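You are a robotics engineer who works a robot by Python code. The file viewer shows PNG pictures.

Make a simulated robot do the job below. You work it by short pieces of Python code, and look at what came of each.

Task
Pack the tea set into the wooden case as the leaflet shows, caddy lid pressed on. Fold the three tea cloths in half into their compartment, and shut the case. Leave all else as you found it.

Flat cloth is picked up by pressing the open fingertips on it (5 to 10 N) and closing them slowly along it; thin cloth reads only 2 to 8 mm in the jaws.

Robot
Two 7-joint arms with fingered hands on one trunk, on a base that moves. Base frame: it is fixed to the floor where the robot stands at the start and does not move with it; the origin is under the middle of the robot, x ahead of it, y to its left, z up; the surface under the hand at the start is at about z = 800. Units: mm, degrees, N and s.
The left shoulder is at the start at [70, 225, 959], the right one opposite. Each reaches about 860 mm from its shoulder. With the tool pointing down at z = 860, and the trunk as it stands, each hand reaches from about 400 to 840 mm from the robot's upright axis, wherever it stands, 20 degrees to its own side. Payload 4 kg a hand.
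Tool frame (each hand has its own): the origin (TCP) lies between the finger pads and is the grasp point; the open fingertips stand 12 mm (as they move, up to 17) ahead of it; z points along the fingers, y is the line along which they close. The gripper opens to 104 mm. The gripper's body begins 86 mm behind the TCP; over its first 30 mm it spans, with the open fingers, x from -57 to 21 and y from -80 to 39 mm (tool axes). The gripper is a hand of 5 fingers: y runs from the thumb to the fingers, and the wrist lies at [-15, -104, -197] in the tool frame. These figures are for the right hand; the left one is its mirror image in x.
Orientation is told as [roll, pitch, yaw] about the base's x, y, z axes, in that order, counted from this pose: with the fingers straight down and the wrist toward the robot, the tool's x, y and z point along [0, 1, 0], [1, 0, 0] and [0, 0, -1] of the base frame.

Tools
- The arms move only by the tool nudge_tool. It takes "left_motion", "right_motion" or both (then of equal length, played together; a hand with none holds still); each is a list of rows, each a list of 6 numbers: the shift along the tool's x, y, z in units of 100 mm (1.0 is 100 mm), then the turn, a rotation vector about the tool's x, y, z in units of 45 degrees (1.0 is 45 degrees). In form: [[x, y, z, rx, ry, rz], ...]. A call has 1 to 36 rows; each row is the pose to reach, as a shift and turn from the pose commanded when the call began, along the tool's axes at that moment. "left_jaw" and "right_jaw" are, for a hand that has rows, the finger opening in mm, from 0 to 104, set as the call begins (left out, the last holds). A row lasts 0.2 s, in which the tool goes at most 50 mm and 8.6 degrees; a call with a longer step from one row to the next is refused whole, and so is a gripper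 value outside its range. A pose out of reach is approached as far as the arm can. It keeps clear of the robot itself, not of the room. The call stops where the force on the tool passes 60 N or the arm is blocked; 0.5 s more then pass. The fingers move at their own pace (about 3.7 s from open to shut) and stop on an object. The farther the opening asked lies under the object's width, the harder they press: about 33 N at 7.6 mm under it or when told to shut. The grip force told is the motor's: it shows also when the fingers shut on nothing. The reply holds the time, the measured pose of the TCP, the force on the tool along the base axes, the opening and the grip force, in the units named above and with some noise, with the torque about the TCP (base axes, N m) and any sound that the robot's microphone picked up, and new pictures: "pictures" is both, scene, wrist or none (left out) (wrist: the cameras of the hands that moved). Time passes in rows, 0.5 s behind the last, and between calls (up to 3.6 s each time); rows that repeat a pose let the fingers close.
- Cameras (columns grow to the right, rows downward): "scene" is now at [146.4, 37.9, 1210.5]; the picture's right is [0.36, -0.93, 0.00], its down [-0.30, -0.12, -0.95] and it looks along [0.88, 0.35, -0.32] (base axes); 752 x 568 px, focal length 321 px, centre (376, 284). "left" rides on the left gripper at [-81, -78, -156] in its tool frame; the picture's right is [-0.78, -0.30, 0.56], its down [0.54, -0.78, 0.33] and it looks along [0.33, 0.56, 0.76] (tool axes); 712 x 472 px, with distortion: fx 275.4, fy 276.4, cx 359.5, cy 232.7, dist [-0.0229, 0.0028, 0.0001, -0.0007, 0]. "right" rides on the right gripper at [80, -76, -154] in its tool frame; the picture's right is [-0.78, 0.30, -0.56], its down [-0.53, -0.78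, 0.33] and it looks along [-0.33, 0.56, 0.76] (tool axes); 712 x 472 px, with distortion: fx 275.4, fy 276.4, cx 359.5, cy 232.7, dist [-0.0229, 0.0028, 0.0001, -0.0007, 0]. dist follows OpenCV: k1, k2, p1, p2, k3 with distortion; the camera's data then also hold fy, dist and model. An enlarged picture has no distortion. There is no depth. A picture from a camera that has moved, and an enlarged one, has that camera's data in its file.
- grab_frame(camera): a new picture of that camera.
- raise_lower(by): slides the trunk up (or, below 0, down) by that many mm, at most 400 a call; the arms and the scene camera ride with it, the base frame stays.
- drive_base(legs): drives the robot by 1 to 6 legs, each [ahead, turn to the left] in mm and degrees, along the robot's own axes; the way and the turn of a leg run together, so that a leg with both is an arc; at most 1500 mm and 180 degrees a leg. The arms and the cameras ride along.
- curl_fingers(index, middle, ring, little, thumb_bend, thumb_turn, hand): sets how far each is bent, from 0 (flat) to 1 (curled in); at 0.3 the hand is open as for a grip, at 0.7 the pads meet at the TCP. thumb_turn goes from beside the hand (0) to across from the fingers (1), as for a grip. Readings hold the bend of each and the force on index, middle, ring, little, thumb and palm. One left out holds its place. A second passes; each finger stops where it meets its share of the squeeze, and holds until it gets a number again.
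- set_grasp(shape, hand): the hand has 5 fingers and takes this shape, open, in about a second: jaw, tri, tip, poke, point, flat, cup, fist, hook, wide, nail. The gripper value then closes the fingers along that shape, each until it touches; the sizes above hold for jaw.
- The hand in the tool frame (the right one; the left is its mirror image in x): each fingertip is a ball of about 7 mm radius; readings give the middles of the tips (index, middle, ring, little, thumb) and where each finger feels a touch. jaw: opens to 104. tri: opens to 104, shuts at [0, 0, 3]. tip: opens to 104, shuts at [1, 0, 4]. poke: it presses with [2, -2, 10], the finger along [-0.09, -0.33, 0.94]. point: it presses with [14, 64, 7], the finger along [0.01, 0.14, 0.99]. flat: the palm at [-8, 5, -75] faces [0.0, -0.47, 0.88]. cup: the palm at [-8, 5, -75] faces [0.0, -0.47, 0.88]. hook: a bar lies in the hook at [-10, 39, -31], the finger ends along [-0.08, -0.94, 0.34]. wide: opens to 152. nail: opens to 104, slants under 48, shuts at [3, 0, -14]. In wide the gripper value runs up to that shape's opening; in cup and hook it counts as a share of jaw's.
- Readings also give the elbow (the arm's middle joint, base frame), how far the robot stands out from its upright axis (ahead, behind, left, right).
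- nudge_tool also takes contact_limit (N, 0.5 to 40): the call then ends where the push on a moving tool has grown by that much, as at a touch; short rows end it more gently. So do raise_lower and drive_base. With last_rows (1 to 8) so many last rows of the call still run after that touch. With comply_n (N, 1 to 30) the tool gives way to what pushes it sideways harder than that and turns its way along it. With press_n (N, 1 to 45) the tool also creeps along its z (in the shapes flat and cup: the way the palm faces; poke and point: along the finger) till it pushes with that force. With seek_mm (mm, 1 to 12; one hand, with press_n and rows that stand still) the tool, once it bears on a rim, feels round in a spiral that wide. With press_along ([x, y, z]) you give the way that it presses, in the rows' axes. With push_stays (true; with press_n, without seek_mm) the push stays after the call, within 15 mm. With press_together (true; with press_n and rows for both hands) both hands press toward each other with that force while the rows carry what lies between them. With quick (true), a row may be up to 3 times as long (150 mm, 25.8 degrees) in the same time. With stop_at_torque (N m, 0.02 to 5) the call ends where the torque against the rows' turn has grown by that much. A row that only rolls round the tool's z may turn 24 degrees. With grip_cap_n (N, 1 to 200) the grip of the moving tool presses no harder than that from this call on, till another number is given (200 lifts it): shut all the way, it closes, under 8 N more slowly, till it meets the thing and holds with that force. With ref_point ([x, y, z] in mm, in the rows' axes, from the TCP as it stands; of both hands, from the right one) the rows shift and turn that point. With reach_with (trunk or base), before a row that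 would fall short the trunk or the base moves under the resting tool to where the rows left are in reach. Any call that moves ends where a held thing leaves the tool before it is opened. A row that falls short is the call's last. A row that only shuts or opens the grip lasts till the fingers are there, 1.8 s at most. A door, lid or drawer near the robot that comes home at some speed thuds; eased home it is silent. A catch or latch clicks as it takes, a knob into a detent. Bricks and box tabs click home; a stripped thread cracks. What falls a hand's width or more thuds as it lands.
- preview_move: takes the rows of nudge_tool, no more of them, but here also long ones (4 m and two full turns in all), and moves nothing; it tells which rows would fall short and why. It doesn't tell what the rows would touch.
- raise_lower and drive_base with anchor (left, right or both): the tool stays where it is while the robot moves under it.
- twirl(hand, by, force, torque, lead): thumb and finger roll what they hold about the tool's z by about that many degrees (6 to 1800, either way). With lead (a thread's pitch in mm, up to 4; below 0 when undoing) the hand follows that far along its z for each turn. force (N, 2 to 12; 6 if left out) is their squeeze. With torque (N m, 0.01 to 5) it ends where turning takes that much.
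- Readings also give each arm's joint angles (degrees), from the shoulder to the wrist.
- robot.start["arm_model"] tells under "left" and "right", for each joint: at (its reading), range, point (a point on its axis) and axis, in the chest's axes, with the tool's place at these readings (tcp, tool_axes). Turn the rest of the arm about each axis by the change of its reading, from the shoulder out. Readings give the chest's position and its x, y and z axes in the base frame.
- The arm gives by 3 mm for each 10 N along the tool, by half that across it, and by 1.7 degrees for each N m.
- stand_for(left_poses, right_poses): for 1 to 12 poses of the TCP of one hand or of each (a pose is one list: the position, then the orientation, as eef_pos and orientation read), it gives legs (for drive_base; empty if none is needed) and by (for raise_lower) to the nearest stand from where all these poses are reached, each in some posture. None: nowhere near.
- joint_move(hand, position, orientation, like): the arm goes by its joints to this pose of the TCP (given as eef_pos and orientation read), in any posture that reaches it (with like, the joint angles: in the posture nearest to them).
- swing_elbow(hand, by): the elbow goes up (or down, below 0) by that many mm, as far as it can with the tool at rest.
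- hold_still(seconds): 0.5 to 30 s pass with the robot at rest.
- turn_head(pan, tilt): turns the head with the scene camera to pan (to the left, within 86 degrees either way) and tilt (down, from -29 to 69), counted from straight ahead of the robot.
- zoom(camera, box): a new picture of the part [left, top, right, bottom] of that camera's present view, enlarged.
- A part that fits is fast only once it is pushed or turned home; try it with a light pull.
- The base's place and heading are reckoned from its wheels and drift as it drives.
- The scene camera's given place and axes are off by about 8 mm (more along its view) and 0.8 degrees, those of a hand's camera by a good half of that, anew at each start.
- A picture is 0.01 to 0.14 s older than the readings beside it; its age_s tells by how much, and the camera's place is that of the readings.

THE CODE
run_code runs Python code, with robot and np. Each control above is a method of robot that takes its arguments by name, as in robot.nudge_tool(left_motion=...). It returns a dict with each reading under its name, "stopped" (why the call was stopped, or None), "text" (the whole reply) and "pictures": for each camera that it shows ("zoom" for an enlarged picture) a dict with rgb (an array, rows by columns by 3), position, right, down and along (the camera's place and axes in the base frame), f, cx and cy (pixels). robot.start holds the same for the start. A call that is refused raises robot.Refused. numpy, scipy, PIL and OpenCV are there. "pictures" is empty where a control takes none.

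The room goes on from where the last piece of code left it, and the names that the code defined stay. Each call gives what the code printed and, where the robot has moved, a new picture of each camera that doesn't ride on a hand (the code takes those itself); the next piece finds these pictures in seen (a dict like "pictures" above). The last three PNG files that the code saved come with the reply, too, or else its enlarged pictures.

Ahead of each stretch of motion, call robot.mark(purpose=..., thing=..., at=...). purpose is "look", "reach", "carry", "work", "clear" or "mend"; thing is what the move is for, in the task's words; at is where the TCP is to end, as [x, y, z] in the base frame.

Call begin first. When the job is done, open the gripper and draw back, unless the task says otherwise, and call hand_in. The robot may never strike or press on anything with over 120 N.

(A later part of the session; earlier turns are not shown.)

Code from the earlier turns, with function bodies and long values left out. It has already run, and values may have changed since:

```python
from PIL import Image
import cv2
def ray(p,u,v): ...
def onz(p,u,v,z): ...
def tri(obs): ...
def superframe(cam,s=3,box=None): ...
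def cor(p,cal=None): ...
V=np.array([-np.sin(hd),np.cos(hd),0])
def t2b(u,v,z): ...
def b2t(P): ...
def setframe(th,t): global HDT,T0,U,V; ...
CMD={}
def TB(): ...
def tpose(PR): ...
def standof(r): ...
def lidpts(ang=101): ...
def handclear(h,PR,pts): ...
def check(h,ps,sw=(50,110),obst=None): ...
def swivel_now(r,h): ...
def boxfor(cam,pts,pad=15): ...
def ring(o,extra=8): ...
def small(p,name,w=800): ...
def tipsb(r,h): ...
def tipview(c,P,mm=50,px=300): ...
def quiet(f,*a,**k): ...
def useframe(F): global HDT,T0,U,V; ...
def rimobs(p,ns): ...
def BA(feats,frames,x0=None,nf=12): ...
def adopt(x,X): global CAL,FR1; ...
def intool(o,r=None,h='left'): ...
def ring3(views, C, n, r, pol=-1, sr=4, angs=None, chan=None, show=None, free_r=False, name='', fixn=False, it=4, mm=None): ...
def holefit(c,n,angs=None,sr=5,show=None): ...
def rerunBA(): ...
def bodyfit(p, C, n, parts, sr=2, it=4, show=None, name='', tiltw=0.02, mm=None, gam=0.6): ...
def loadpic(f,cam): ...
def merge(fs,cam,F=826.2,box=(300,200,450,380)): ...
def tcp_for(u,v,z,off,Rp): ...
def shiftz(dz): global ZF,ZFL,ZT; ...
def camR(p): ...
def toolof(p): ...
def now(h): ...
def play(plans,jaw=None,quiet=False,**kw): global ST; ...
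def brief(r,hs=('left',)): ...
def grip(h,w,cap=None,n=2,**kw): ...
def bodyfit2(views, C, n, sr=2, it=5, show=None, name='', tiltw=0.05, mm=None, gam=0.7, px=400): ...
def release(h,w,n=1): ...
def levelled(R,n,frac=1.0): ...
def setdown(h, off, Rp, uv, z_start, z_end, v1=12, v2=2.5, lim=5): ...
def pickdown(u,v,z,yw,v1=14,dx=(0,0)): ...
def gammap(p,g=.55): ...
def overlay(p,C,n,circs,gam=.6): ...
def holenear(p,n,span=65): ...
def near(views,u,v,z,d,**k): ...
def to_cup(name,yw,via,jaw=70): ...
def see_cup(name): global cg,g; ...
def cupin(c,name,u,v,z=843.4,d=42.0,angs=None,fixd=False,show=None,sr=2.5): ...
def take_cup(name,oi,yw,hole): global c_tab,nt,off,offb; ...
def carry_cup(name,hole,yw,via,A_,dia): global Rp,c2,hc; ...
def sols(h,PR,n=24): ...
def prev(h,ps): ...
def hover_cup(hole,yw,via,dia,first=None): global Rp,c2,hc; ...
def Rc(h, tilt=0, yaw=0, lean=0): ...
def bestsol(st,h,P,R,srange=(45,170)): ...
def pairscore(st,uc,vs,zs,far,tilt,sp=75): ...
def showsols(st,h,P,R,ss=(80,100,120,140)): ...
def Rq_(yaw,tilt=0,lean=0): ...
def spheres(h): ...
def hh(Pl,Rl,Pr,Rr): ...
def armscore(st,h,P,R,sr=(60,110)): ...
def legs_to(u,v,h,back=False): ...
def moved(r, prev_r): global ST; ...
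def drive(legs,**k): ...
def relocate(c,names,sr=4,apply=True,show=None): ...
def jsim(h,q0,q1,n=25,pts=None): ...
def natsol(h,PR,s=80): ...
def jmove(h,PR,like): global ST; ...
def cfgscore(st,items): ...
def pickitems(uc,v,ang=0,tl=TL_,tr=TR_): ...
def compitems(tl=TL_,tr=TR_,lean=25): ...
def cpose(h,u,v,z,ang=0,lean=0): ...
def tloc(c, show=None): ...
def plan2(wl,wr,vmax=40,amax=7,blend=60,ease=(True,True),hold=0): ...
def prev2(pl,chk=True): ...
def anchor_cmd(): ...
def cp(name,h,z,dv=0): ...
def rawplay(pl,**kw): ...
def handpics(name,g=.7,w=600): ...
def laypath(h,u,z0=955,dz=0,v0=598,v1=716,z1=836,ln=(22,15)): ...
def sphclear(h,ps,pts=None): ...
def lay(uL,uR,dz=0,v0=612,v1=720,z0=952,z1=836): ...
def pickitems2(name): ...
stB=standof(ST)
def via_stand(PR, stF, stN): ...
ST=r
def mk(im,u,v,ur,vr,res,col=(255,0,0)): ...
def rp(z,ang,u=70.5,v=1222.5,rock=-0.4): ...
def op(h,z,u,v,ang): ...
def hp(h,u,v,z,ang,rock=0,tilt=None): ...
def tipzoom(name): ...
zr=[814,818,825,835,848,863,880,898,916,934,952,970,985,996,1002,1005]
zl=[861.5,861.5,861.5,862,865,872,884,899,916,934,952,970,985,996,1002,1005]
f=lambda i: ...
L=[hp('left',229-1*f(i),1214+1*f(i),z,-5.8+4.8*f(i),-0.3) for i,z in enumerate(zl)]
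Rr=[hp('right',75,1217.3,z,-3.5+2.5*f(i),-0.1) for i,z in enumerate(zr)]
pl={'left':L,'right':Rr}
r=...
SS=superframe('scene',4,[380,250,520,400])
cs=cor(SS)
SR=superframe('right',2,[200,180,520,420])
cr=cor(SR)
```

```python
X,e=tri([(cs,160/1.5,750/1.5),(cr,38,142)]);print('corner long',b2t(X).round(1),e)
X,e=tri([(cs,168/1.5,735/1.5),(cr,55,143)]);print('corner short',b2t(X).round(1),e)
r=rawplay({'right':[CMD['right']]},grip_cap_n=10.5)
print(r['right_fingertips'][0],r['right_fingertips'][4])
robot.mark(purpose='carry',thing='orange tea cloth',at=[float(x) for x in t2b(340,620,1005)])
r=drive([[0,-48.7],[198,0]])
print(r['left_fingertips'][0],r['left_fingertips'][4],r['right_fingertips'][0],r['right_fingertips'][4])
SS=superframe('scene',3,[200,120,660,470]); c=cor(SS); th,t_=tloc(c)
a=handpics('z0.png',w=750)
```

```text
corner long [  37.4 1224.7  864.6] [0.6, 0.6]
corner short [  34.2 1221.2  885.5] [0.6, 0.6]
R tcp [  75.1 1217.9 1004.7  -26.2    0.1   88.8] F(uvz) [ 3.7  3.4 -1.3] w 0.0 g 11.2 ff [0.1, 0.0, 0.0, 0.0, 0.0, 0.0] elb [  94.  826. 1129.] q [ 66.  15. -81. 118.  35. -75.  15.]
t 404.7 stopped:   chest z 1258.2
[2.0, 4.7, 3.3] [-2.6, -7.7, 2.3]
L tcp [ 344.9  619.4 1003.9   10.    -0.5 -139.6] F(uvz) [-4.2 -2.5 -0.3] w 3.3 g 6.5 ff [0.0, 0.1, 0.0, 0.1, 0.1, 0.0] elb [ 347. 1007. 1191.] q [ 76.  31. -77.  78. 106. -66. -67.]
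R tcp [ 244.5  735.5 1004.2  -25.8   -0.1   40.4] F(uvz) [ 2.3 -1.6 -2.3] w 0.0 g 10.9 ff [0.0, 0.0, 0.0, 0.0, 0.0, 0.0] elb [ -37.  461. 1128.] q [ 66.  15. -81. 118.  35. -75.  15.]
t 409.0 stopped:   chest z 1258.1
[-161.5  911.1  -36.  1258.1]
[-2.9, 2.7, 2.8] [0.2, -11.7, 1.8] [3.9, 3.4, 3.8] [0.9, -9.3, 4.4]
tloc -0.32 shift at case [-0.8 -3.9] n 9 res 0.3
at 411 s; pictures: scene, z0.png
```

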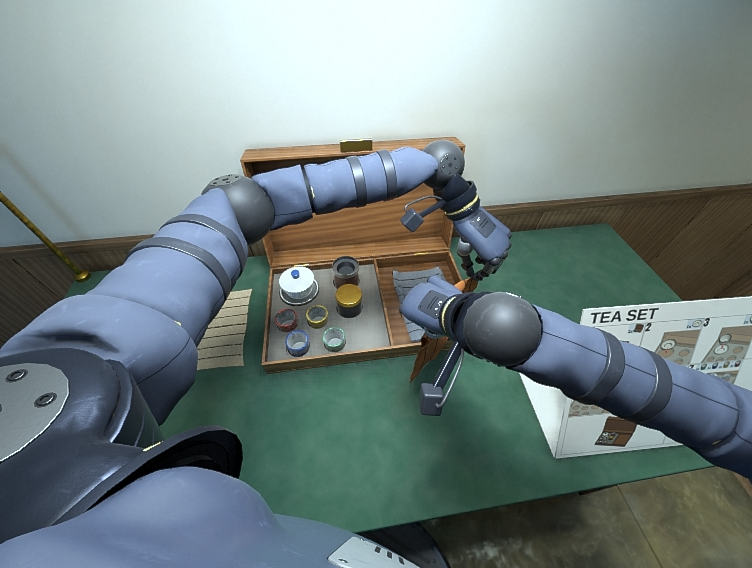

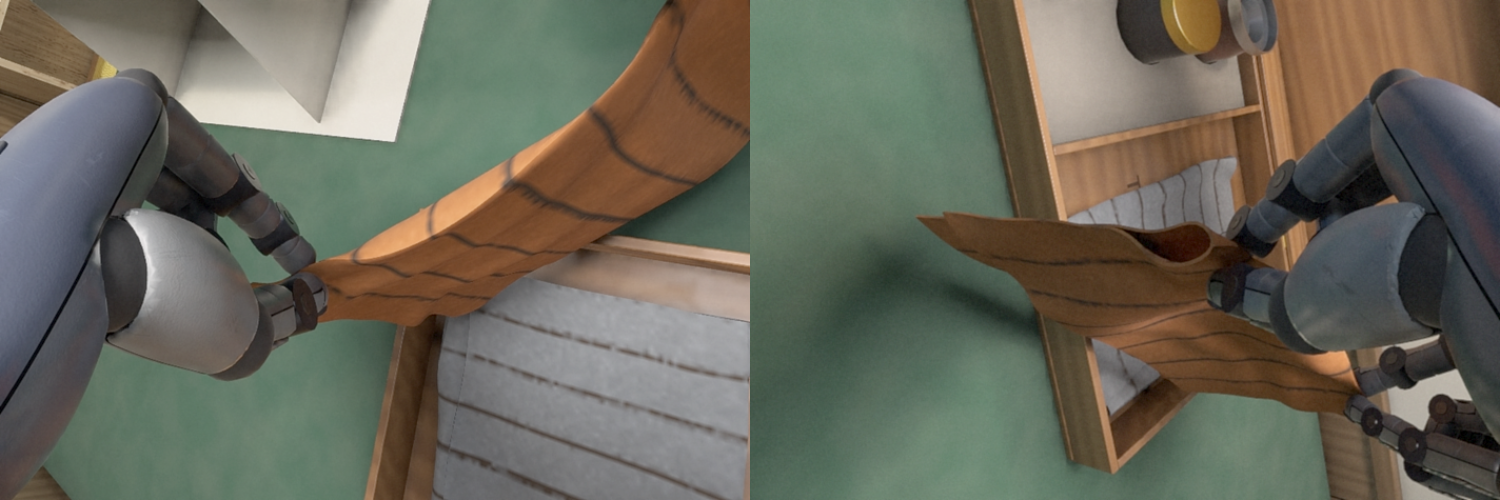

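```python
setframe(th,t_)
print(tpose(CMD['left']),tpose(CMD['right']),np.round(standof(ST),1))
pl=plan2([cpose('left',514,640,1003),cpose('left',514,615,985)],[cpose('right',361,640,1003,lean=25),cpose('right',361,615,985,lean=25)],vmax=16,amax=4,blend=25)
d=[np.linalg.norm(a[0]-b[0]) for a,b in zip(pl['left'],pl['right'])];print(np.round(d),sphclear('left',pl['left']),sphclear('right',pl['right']))
print([tuple(b2t(p[0]).round()) for p in pl['right']])
ok=prev2(pl)
```

```text
[ 346.7  622.8 1003.9   10.    -0.3 -139. ] [ 245.7  738.4 1004.2  -26.    -0.1   41. ] [-161.3  911.7  -35.7 1258.1]
[152. 150. 147. 144. 142. 141. 140. 140. 140. 141. 143. 145. 147. 149. 150. 153. 153. 153. 153.] 63 63
[(np.float64(249.0), np.float64(736.0), np.float64(1004.0)), (np.float64(254.0), np.float64(731.0), np.float64(1004.0)), (np.float64(263.0), np.float64(724.0), np.float64(1004.0)), (np.float64(271.0), np.float64(717.0), np.float64(1004.0)), (np.float64(279.0), np.float64(710.0), np.float64(1004.0)), (np.float64(287.0), np.float64(703.0), np.float64(1004.0)), (np.float64(295.0), np.float64(696.0), np.float64(1004.0)), (np.float64(304.0), np.float64(689.0), np.float64(1004.0)), (np.float64(312.0), np.float64(682.0), np.float64(1004.0)), (np.float64(320.0), np.float64(675.0), np.float64(1003.0)), (np.float64(328.0), np.float64(668.0), np.float64(1003.0)), (np.float64(337.0), np.float64(661.0), np.float64(1003.0)), (np.float64(344.0), np.float64(654.0), np.float64(1003.0)), (np.float64(349.0), np.float64(649.0), np.float64(1003.0)), (np.float64(353.0), np.float64(644.0), np.float64(1001.0)), (np.float64(360.0), np.float64(631.0), np.float64(996.0)), (np.float64(361.0), np.float64(622.0), np.float64(990.0)), (np.float64(361.0), np.float64(617.0), np.float64(986.0)), (np.float64(361.0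), np.float64(615.0), np.float64(985.0))]
['every row is in reach']
rows 19 hand gap 28
at 411 s; pictures: scene
```

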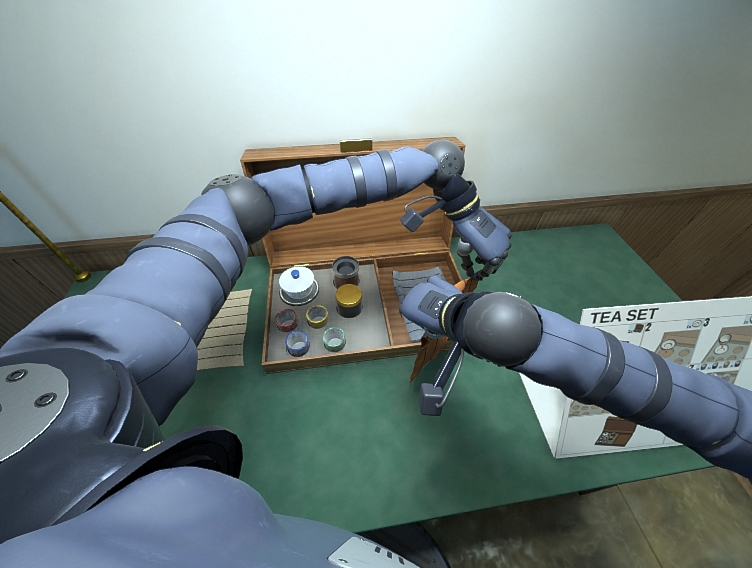

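```python
def carry_pair(m1,a1,z1,sep,lean=25,via=None,n=18):
    pL,pR=b2t(CMD['left'][0]),b2t(CMD['right'][0]);m0=(pL+pR)/2;a0=np.degrees(np.arctan2(*(pL-pR)[[1,0]]));s0=np.linalg.norm(pL-pR)
    yl=tpose(CMD['left'])[5]+90;yr=tpose(CMD['right'])[5]-90
    w=np.array([.3,.6,.85]+[1]*(n-7)+[.85,.6,.35,.15]);s=np.cumsum(w)/w.sum()
    m1=np.r_[m1,z1];via=np.array(via,float);L=[];R=[]
    for t in s:
        m=(1-t)**2*m0+2*t*(1-t)*via+t*t*m1;k=min(1,t*1.1);a=a0+(a1-a0)*k;d=(s0+(sep-s0)*t)/2*np.array([np.cos(np.radians(a)),np.sin(np.radians(a)),0])
        L.append(cpose('left',*(m+d),ang=yl+(a1-yl)*k));R.append(cpose('right',*(m-d),ang=yr+(a1-yr)*k,lean=lean*k))
    return {'left':L,'right':R}
pl=carry_pair((437.5,615),0,988,153,via=(425,665,1012))
print(sphclear('left',pl['left']),sphclear('right',pl['right']));print([tuple(int(x) for x in b2t(p[0])) for p in pl['right']])
if prev2(pl):
    robot.mark(purpose='carry',thing='orange tea cloth',at=[float(x) for x in pl['left'][-1][0]])
    r=play(pl)
    a=handpics('z0.png',w=750)
    SS=superframe('scene',5,[370,200,540,380]);cs=cor(SS);Image.fromarray(gammap(SS,.8)['rgb']).save('z3.png')
```

```text
64 65
[(249, 736, 1004), (257, 733, 1004), (268, 728, 1005), (280, 721, 1005), (291, 714, 1006), (301, 706, 1005), (311, 698, 1005), (320, 690, 1004), (327, 681, 1003), (335, 672, 1002), (341, 662, 1000), (346, 652, 998), (351, 641, 996), (355, 630, 993), (358, 622, 991), (360, 618, 989), (360, 616, 988), (360, 614, 988)]
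['every row is in reach']
rows 18 hand gap 34
L tcp [513.3 615.2 989.1  10.1  -0.3 -90.4] F(uvz) [-4.2 -0.8  1.4] w 1.7 g 6.2 ff [0.1, 0.1, 0.0, 0.1, 0.0, 0.1] elb [ 345.  992. 1202.] q [ 78.  28. -81.  58.  89. -50. -33.]
R tcp [359.1 616.  988.4 -25.7  24.7  89.7] F(uvz) [ 5.  -0.4 -0.7] w 0.0 g 10.0 ff [0.0, 0.1, 0.1, 0.0, 0.0, 0.0] elb [   3.  473. 1191.] q [ 78.  10. -82.  74.  80. -68. -76.]
t 414.6 stopped:   chest z 1258.9
at 416 s; pictures: scene, z0.png, z3.png
```

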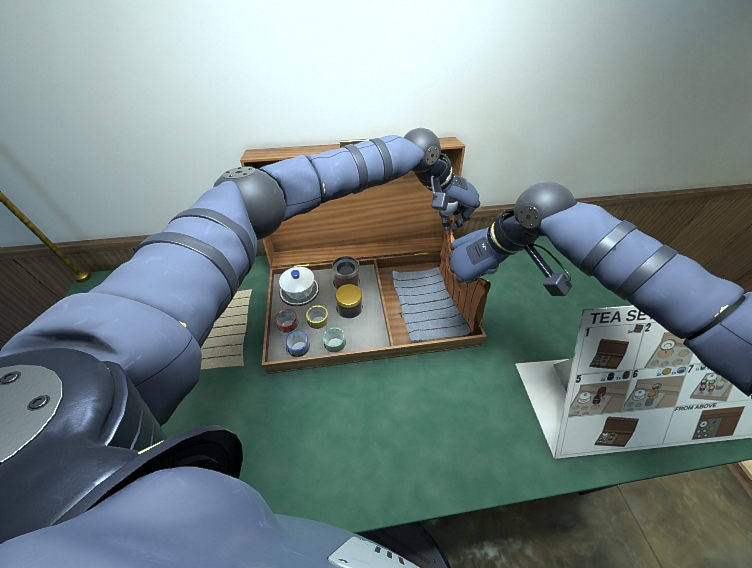

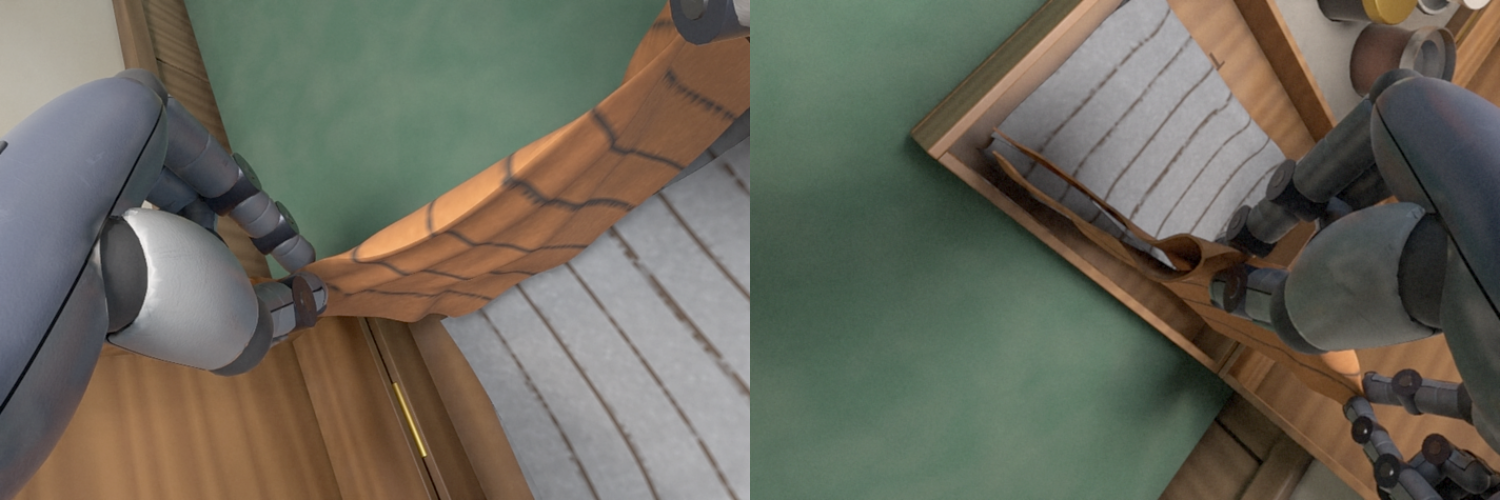

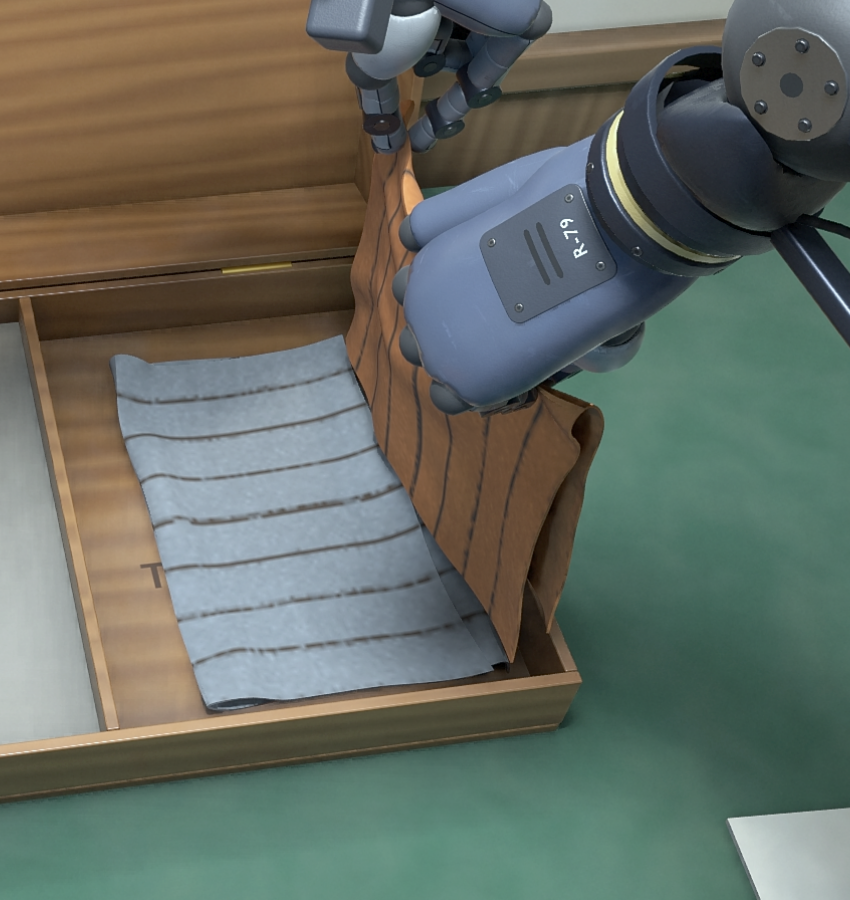

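```python
k=712/750;cr=cor(a[1]);cl=cor(a[0])
for A,B in (((510,660),(243*k,133*k)),((548,630),(238*k,150*k))):
    X,e=tri([(cs,*A),(cr,*B)]);print(b2t(X).round(1),e)
X,e=tri([(cs,346,335),(cl,445*k,317*k)]);print('far',b2t(X).round(1),e)
print('blue corners',b2t(onz(cs,343,337,811)).round(),b2t(onz(cs,507,660,809)).round(),b2t(onz(cs,492,668,811)).round(),b2t(onz(cs,210,705,815)).round(),b2t(onz(cs,112,357,820)).round())
pl=lay(514,362,dz=4,v0=613,v1=720)
print([tuple(int(x) for x in b2t(p[0])) for p in pl['right']],sphclear('left',pl['left']),sphclear('right',pl['right']));prev2(pl)
```

```text
[318.1 599.5 838.5] [0.2, 0.2]
[311.5 591.3 869.5] [1.1, 1.1]
far [539.9 612.9 823.5] [0.0, 0.0]
blue corners [550. 610. 811.] [335. 588. 809.] [331. 597. 811.] [327. 735. 815.] [544. 743. 820.]
[(361, 614, 983), (361, 614, 975), (361, 613, 962), (361, 618, 951), (361, 627, 943), (361, 636, 935), (361, 645, 926), (361, 654, 917), (361, 663, 909), (361, 671, 899), (361, 679, 890), (361, 687, 881), (361, 695, 871), (361, 703, 861), (361, 710, 852), (361, 715, 845), (361, 718, 841), (361, 719, 840)] 59 53
['every row is in reach']
rows 18 hand gap 33
at 416 s; pictures: scene
```

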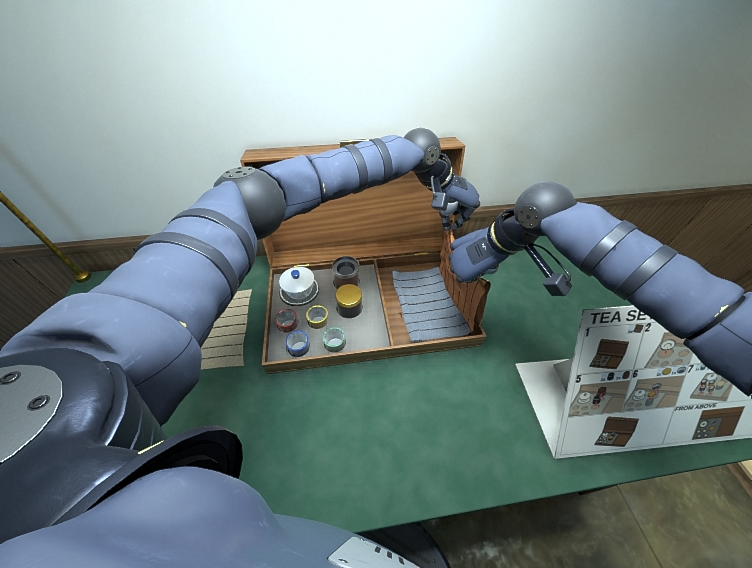

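```python
SL=superframe('left',4,[350,140,600,350]);cl=cor(SL);Image.fromarray(gammap(SL,.6)['rgb']).save('z1.png')
SR=superframe('right',4,[230,190,460,390]);cr=cor(SR);Image.fromarray(gammap(SR,.6)['rgb']).save('z2.png')
SS=superframe('scene',6,[420,205,500,345]);cs=cor(SS);Image.fromarray(cv2.resize(gammap(SS,.6)['rgb'],None,fx=1.5,fy=1.5,interpolation=cv2.INTER_CUBIC)).save('z3.png')
```

```text
at 416 s; pictures: z1.png, z2.png, z3.png
```

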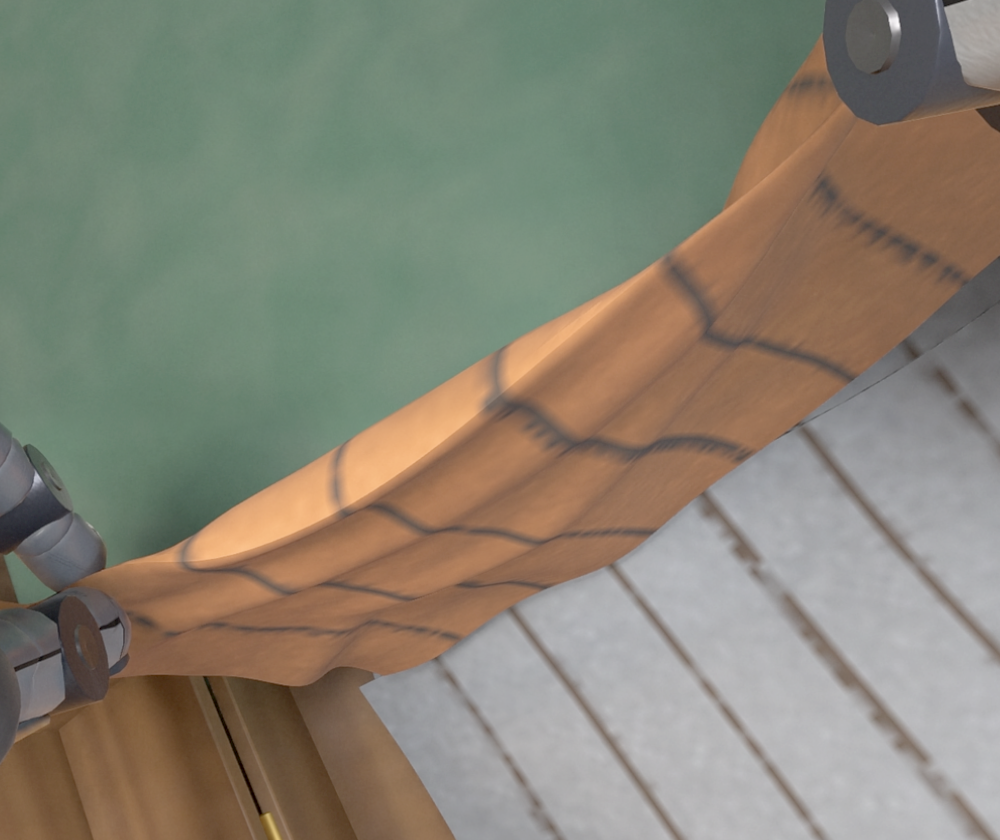

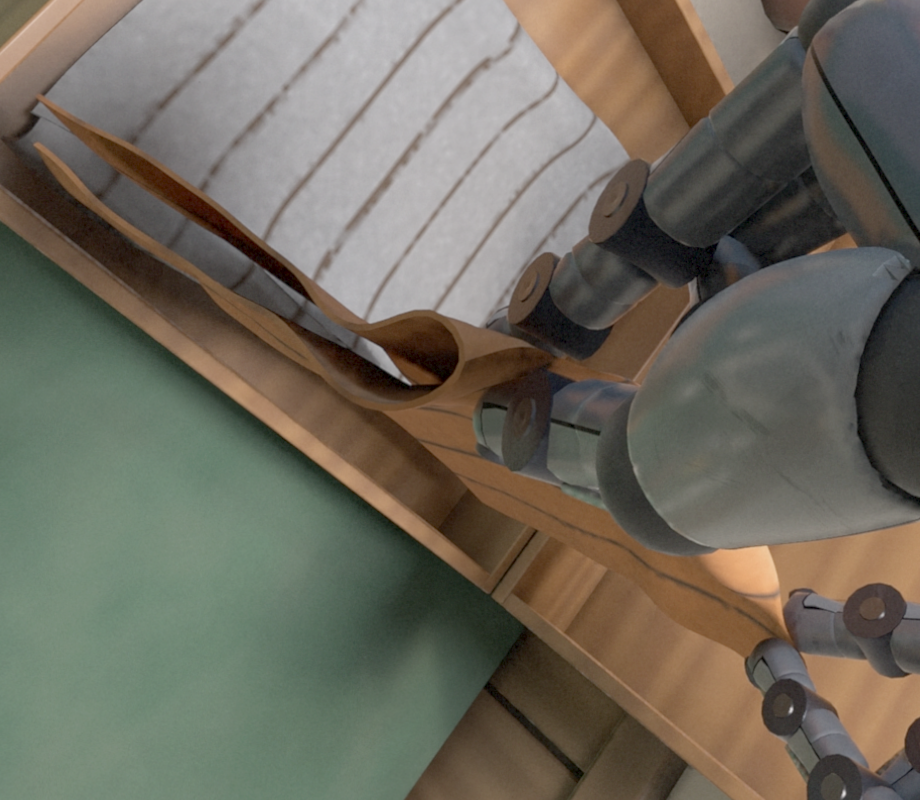

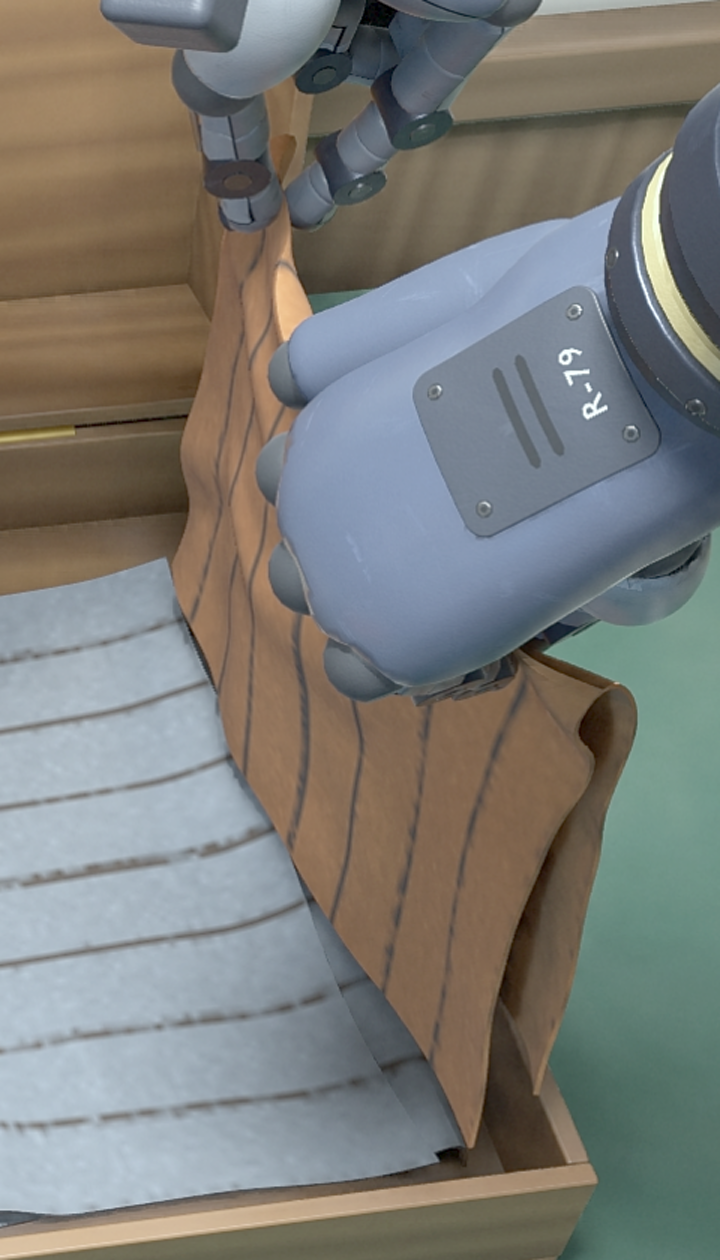

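```python
for A,B in zip([(192,625),(222,720),(246,780),(290,848),(333,925),(386,993)],[(460,638),(555,585),(655,531),(750,456),(853,379),(968,281)]):
    X,e=tri([(cs,A[0]/1.5,A[1]/1.5),(cl,*B)]);print(b2t(X).round(1),e)
for A,B in (((472,1147),(38,96)),((537,1093),(35,145)),((622,686),(458,365))):
    X,e=tri([(cs,A[0]/1.5,A[1]/1.5),(cr,*B)]);print(b2t(X).round(1),e)
# short layer's lower edge seen from the right camera, taken on the plane v=600..612
for B in ((410,432),(450,470),(478,500),(520,528),(560,545),(650,600)):
    o,d=ray(cr,*B);print(B,[b2t(o+d*((v-b2t(o)[1])/(d@V))).round() for v in (600,610)])
print(b2t(cr['position']))
```

```text
[507.7 616.7 828.8] [0.0, 0.0]
[481.3 613.  815.3] [0.2, 0.2]
[450.4 616.2 825.5] [0.1, 0.1]
[422.  612.7 829.5] [0.1, 0.1]
[394.8 608.9 829.5] [0.0, 0.0]
[366.1 605.1 837.2] [0.1, 0.1]
[314.4 601.2 843.5] [0.6, 0.6]
[312.6 591.3 868.5] [0.4, 0.4]
[ 326.3  603.7 1005.2] [0.2, 0.2]
(410, 432) [array([474., 600., 860.]), array([656., 610., 679.])]
(450, 470) [array([512., 600., 850.]), array([720., 610., 662.])]
(478, 500) [array([567., 600., 822.]), array([813., 610., 616.])]
(520, 528) [array([535., 600., 872.]), array([760., 610., 699.])]
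(560, 545) [array([469., 600., 937.]), array([648., 610., 809.])]
(650, 600) [array([429., 600., 992.]), array([581., 610., 903.])]
[ 209.6  585.5 1121.3]
at 416 s; pictures: none, as the robot has not moved
```

```python
WL=[(611,980),(611,972),(614,965),(617,958),(617,951),(615,945),(613,941),(613,939.5)]
WR=[(619,974),(621,961),(624,954),(627,947),(627,941),(625,936),(623,932),(623,930.5)]
pl={'left':[cpose('left',515,v,z) for v,z in WL],'right':[cpose('right',365,v,z,lean=25) for v,z in WR]}
print(sphclear('left',pl['left']),sphclear('right',pl['right']))
def look3(box=[385,215,505,350]):
    global cs,cl,cr
    SL=superframe('left',3,[340,110,640,400]);cl=cor(SL);Image.fromarray(gammap(SL,.6)['rgb']).save('z1.png')
    SR=superframe('right',3,[160,130,460,400]);cr=cor(SR);Image.fromarray(gammap(SR,.6)['rgb']).save('z2.png')
    SS=superframe('scene',6,box);cs=cor(SS);Image.fromarray(cv2.resize(gammap(SS,.6)['rgb'],None,fx=1.5,fy=1.5,interpolation=cv2.INTER_CUBIC)).save('z3.png')
if prev2(pl):
    robot.mark(purpose='carry',thing='orange tea cloth',at=[float(x) for x in t2b(515,724,835)])
    r=play(pl);look3()
```

```text
53 58
['every row is in reach']
rows 8 hand gap 30
L tcp [513.6 613.5 940.6  10.1  -0.3 -90.4] F(uvz) [-4.9 -3.2  0.6] w 1.7 g 5.9 ff [0.0, 0.0, 0.0, 0.1, 0.0, 0.1] elb [ 338.  984. 1181.] q [ 75.  26. -82.  53.  90. -46. -36.]
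R tcp [362.7 623.7 930.5 -25.7  24.7  89.7] F(uvz) [ 5.  -0.8  0.6] w 0.0 g 10.5 ff [0.0, 0.0, 0.0, 0.0, 0.0, 0.1] elb [   5.  485. 1164.] q [ 73.   8. -85.  70.  77. -62. -78.]
t 417.8 stopped:   chest z 1258.9
at 418 s; pictures: scene, z1.png, z2.png, z3.png
```

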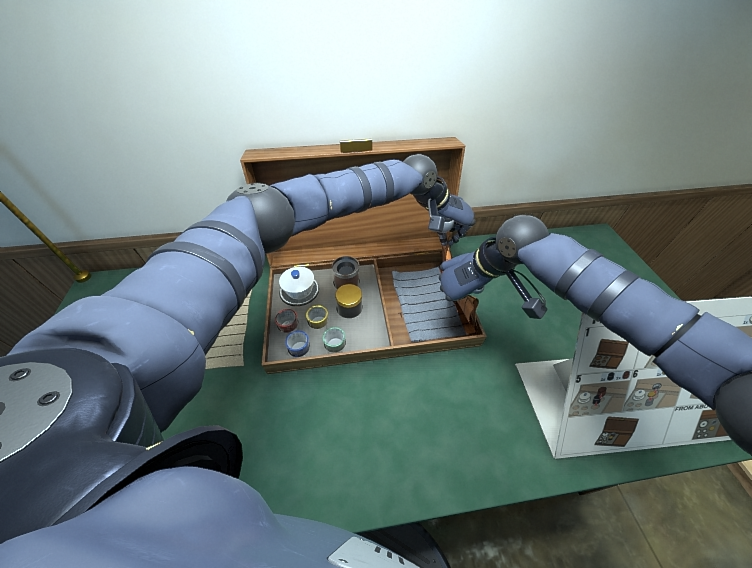

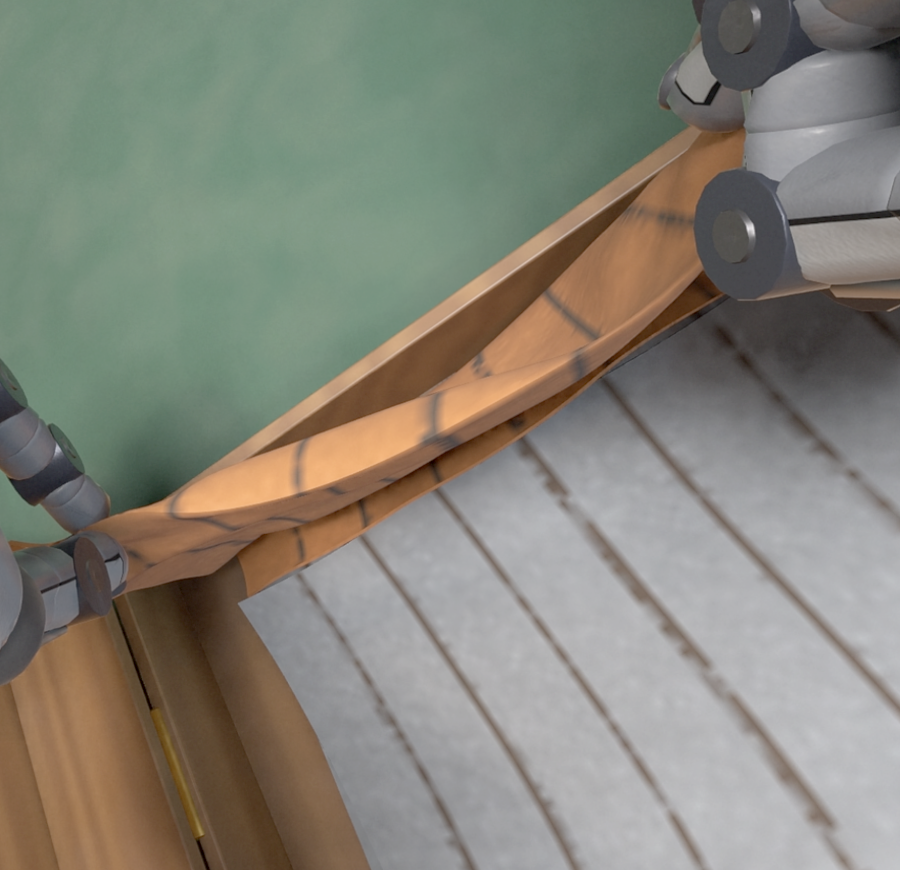

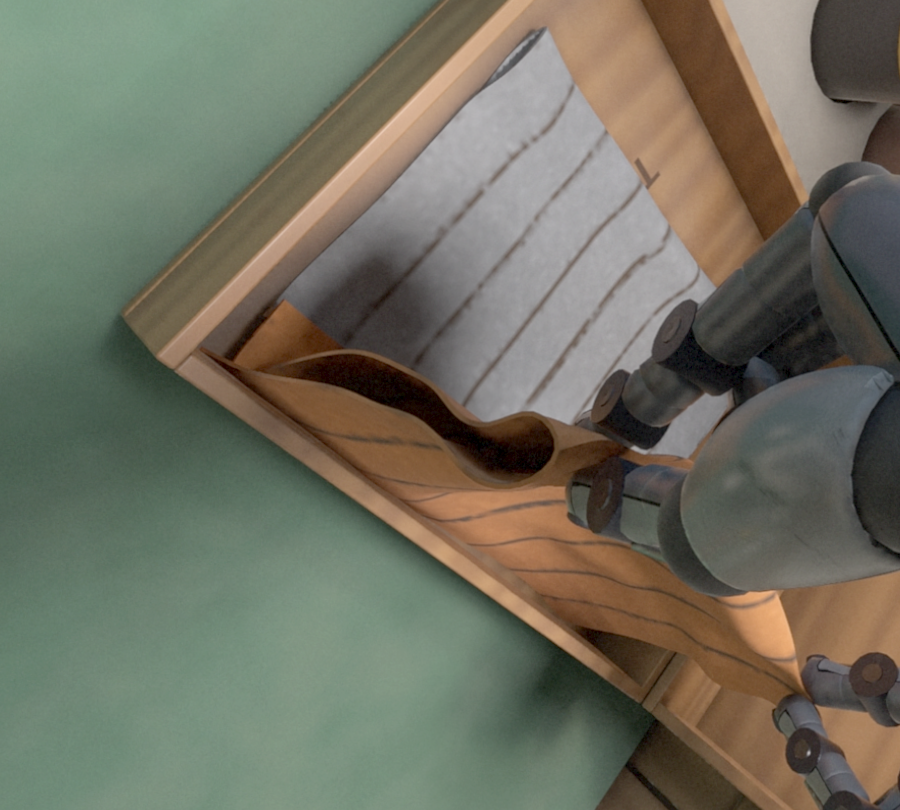

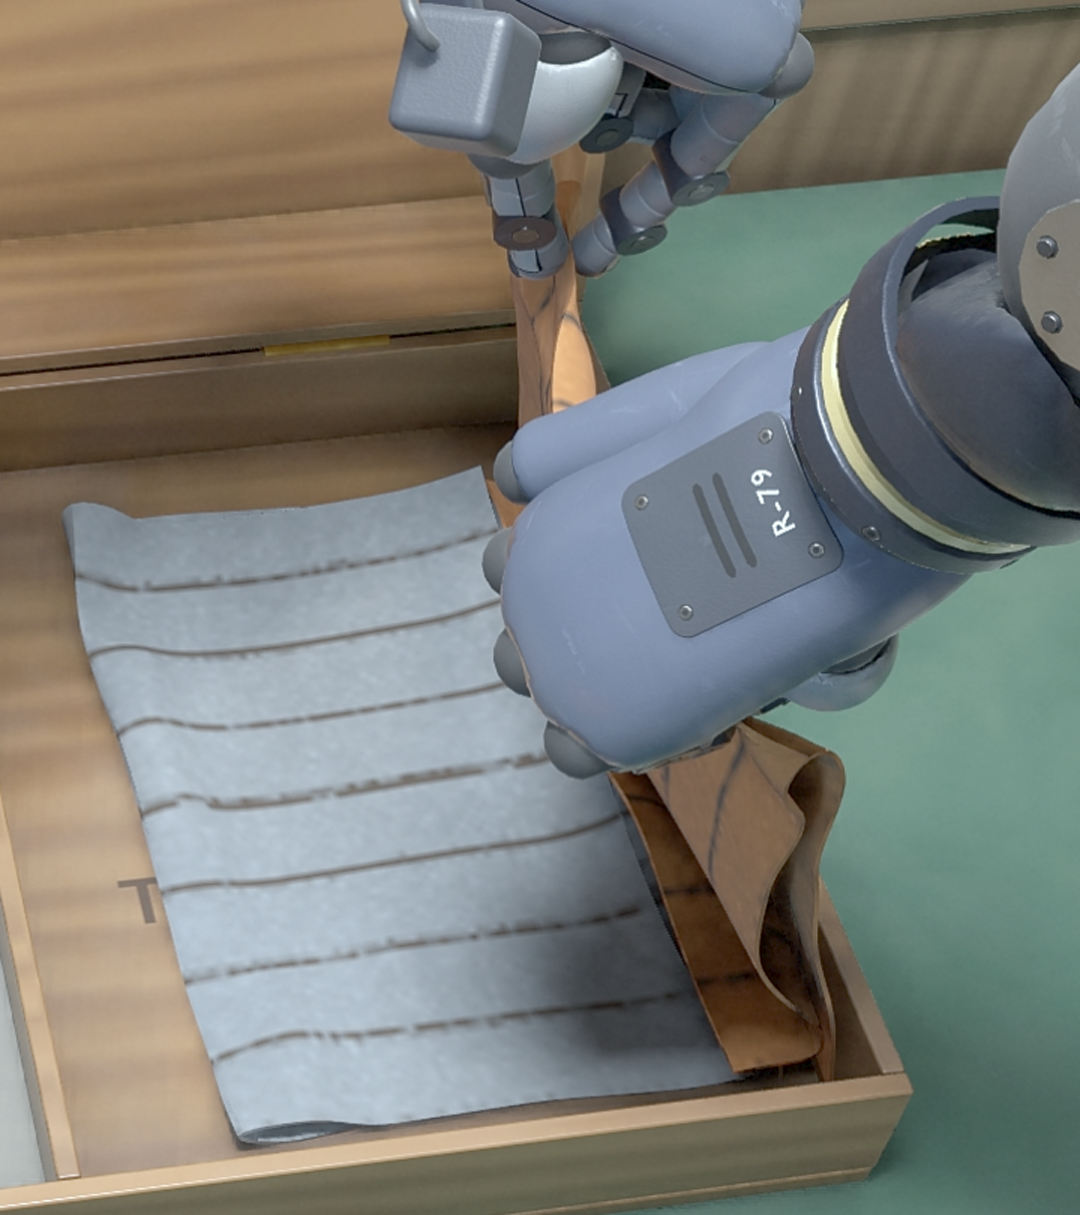

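```python
WL=[cpose('left',515,v,z) for v,z in [(628,960),(643,972),(648,958),(646,947),(630,941)]]
WR=[cpose('right',365,v,z,lean=25) for v,z in [(636,946),(651,957),(656,945),(654,935),(642,931)]]
pl=plan2(WL,WR,vmax=9,blend=6)
print([tuple(int(x) for x in b2t(p[0])[1:]) for p in pl['left']]);print([tuple(int(x) for x in b2t(p[0])[1:]) for p in pl['right']])
if prev2(pl):
    robot.mark(purpose='mend',thing='orange tea cloth',at=[float(x) for x in WL[-1][0]])
    r=play(pl);look3()
```

```text
[(614, 942), (618, 947), (623, 954), (629, 961), (636, 966), (644, 968), (646, 959), (646, 951), (640, 944), (634, 942), (631, 941), (629, 941)]
[(624, 932), (628, 936), (632, 942), (638, 947), (644, 952), (651, 954), (654, 947), (655, 940), (650, 934), (645, 932), (643, 931), (641, 931)]
['every row is in reach']
rows 12 hand gap 30
L tcp [513.6 629.8 941.8  10.1  -0.3 -90.3] F(uvz) [-4.4 -0.2 -0.2] w 1.7 g 6.9 ff [0.0, 0.0, 0.0, 0.0, 0.0, 0.0] elb [ 342. 1003. 1179.] q [ 74.  29. -81.  58.  89. -46. -35.]
R tcp [363.5 642.2 931.5 -25.7  24.7  89.7] F(uvz) [ 6.2 -1.3  0.5] w 0.0 g 10.9 ff [0.1, 0.0, 0.0, 0.0, 0.1, 0.1] elb [  11.  493. 1163.] q [ 73.   6. -85.  71.  76. -62. -75.]
t 420.8 stopped:   chest z 1258.9
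at 421 s; pictures: scene, z1.png, z2.png, z3.png
```

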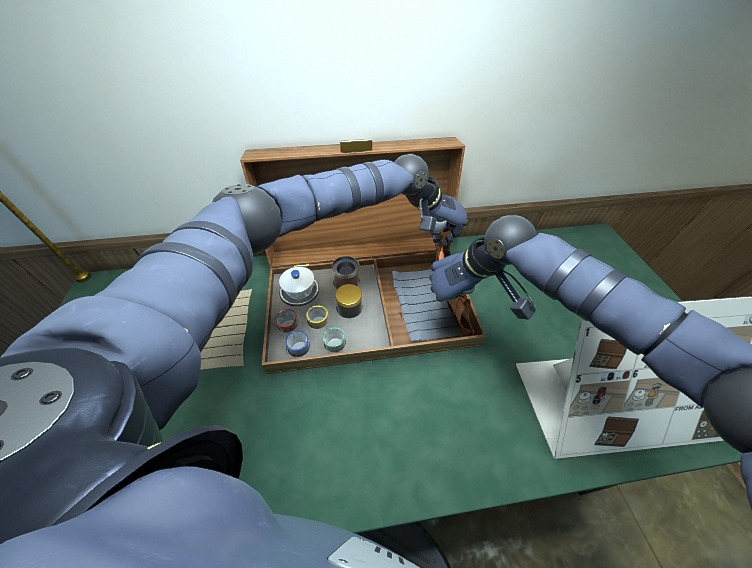

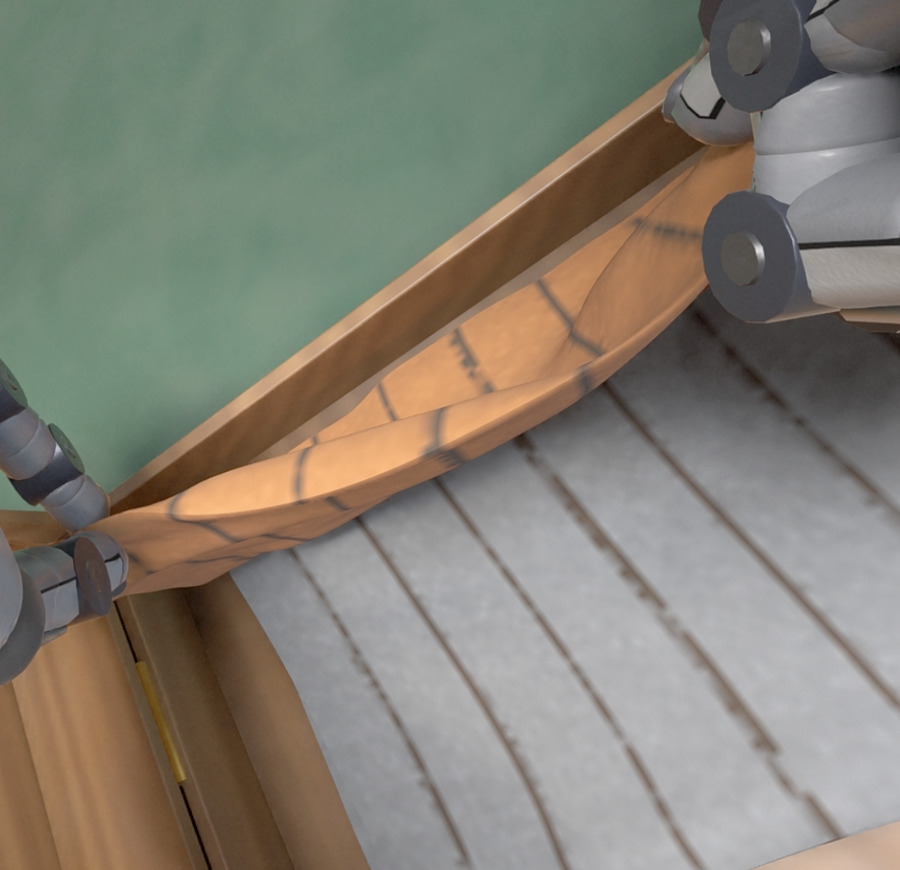

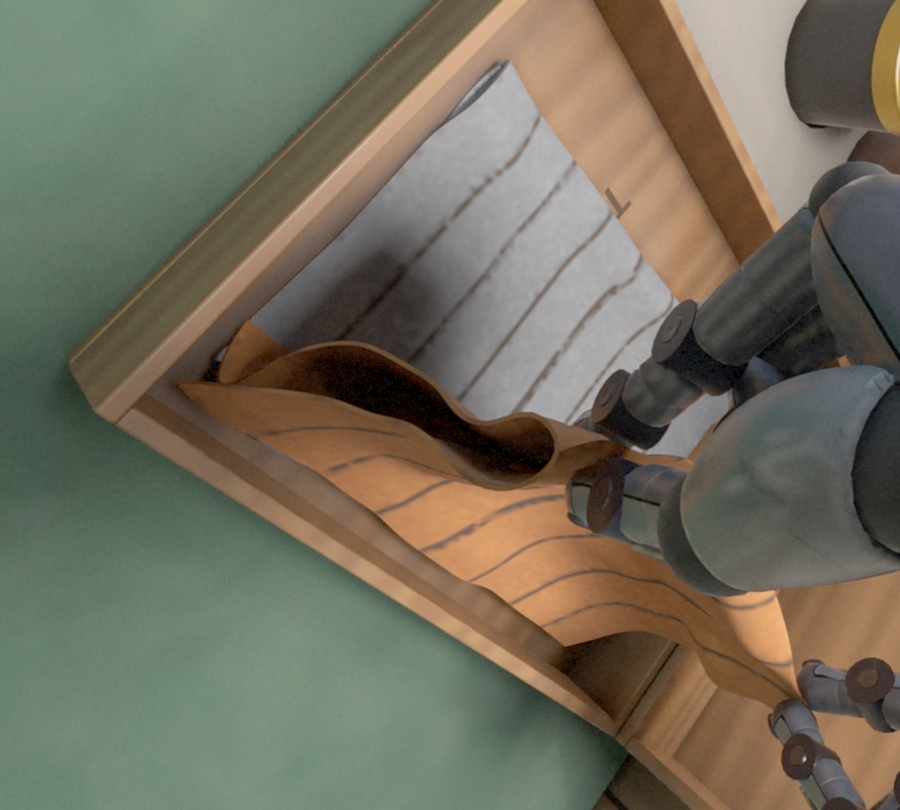

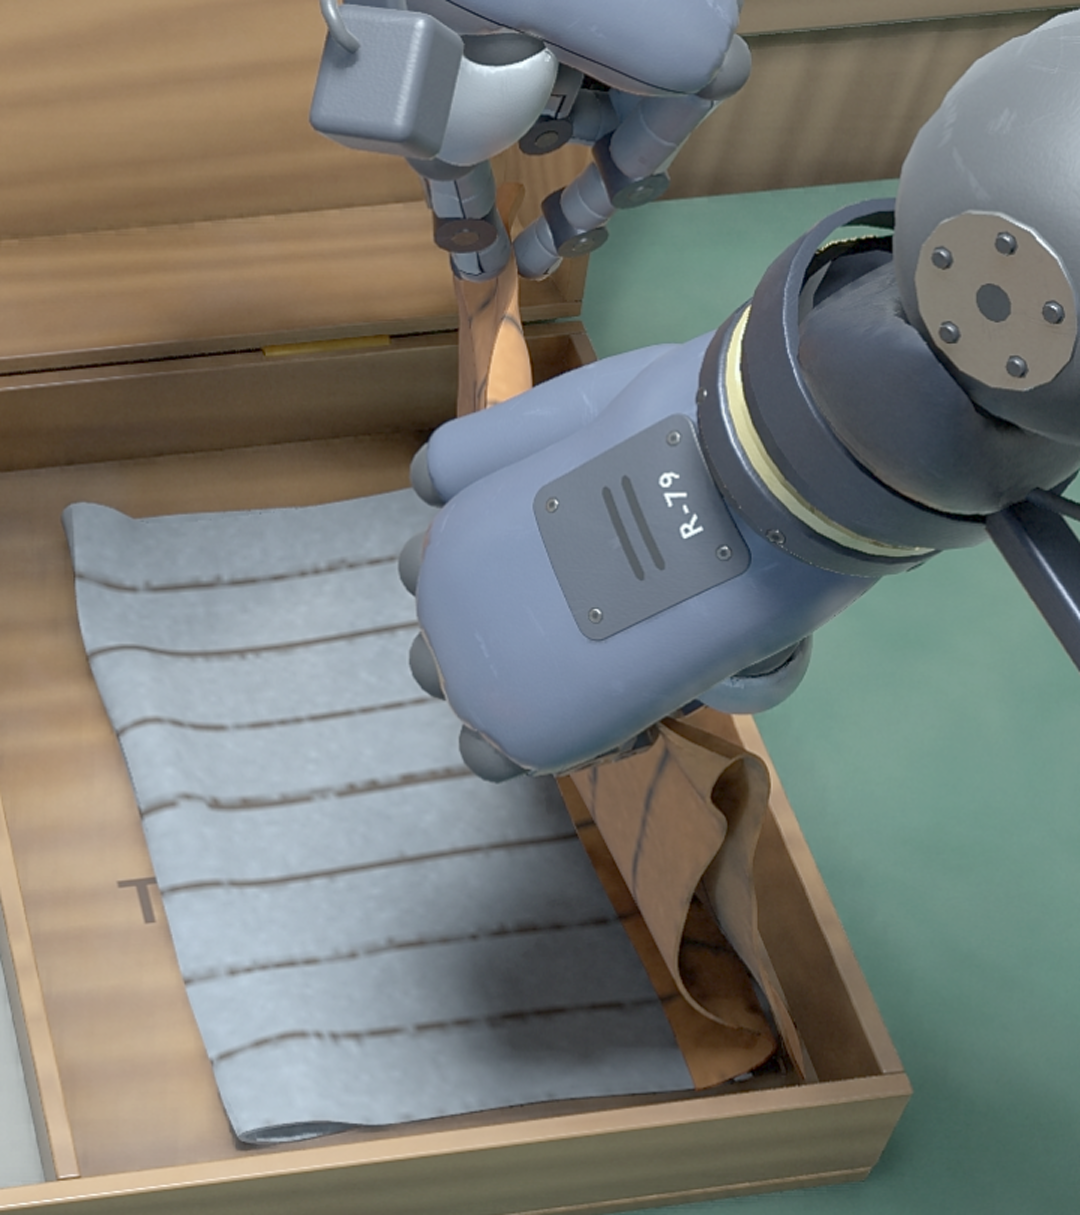

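```python
WL=[cpose('left',515,v,z) for v,z in [(618,975),(603,990),(602,974),(615,969),(640,964),(655,950)]]
WR=[cpose('right',365,v,z,lean=25) for v,z in [(630,962),(615,977),(614,961),(627,956),(650,951),(663,939)]]
pl=plan2(WL,WR,vmax=10,blend=6)
print([tuple(int(x) for x in b2t(p[0])[1:]) for p in pl['left']]);print([tuple(int(x) for x in b2t(p[0])[1:]) for p in pl['right']])
print(sphclear('left',pl['left']),sphclear('right',pl['right']))
if prev2(pl):
    robot.mark(purpose='mend',thing='orange tea cloth',at=[float(x) for x in WL[-1][0]])
    r=play(pl);look3()
```

```text
[(628, 944), (626, 950), (623, 959), (620, 968), (615, 976), (609, 983), (602, 985), (603, 975), (610, 970), (620, 967), (629, 966), (638, 963), (646, 958), (651, 953), (653, 950), (654, 950)]
[(640, 933), (638, 939), (635, 948), (632, 956), (627, 964), (621, 970), (614, 972), (614, 963), (621, 958), (629, 955), (638, 953), (647, 951), (654, 946), (659, 942), (662, 939), (662, 939)]
56 54
['every row is in reach']
rows 16 hand gap 30
L tcp [514.7 655.5 951.2  10.1  -0.3 -90.3] F(uvz) [-3.8 -3.7  0.4] w 1.7 g 6.3 ff [0.1, 0.0, 0.1, 0.0, 0.0, 0.1] elb [ 346. 1031. 1184.] q [ 74.  34. -81.  64.  89. -47. -34.]
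R tcp [363.4 664.1 939.3 -25.7  24.7  89.7] F(uvz) [ 4.8 -1.  -0.2] w 0.0 g 10.4 ff [0.0, 0.1, 0.0, 0.1, 0.0, 0.1] elb [  18.  499. 1167.] q [ 74.   4. -86.  72.  75. -63. -72.]
t 424.5 stopped:   chest z 1258.0
at 425 s; pictures: scene, z1.png, z2.png, z3.png
```

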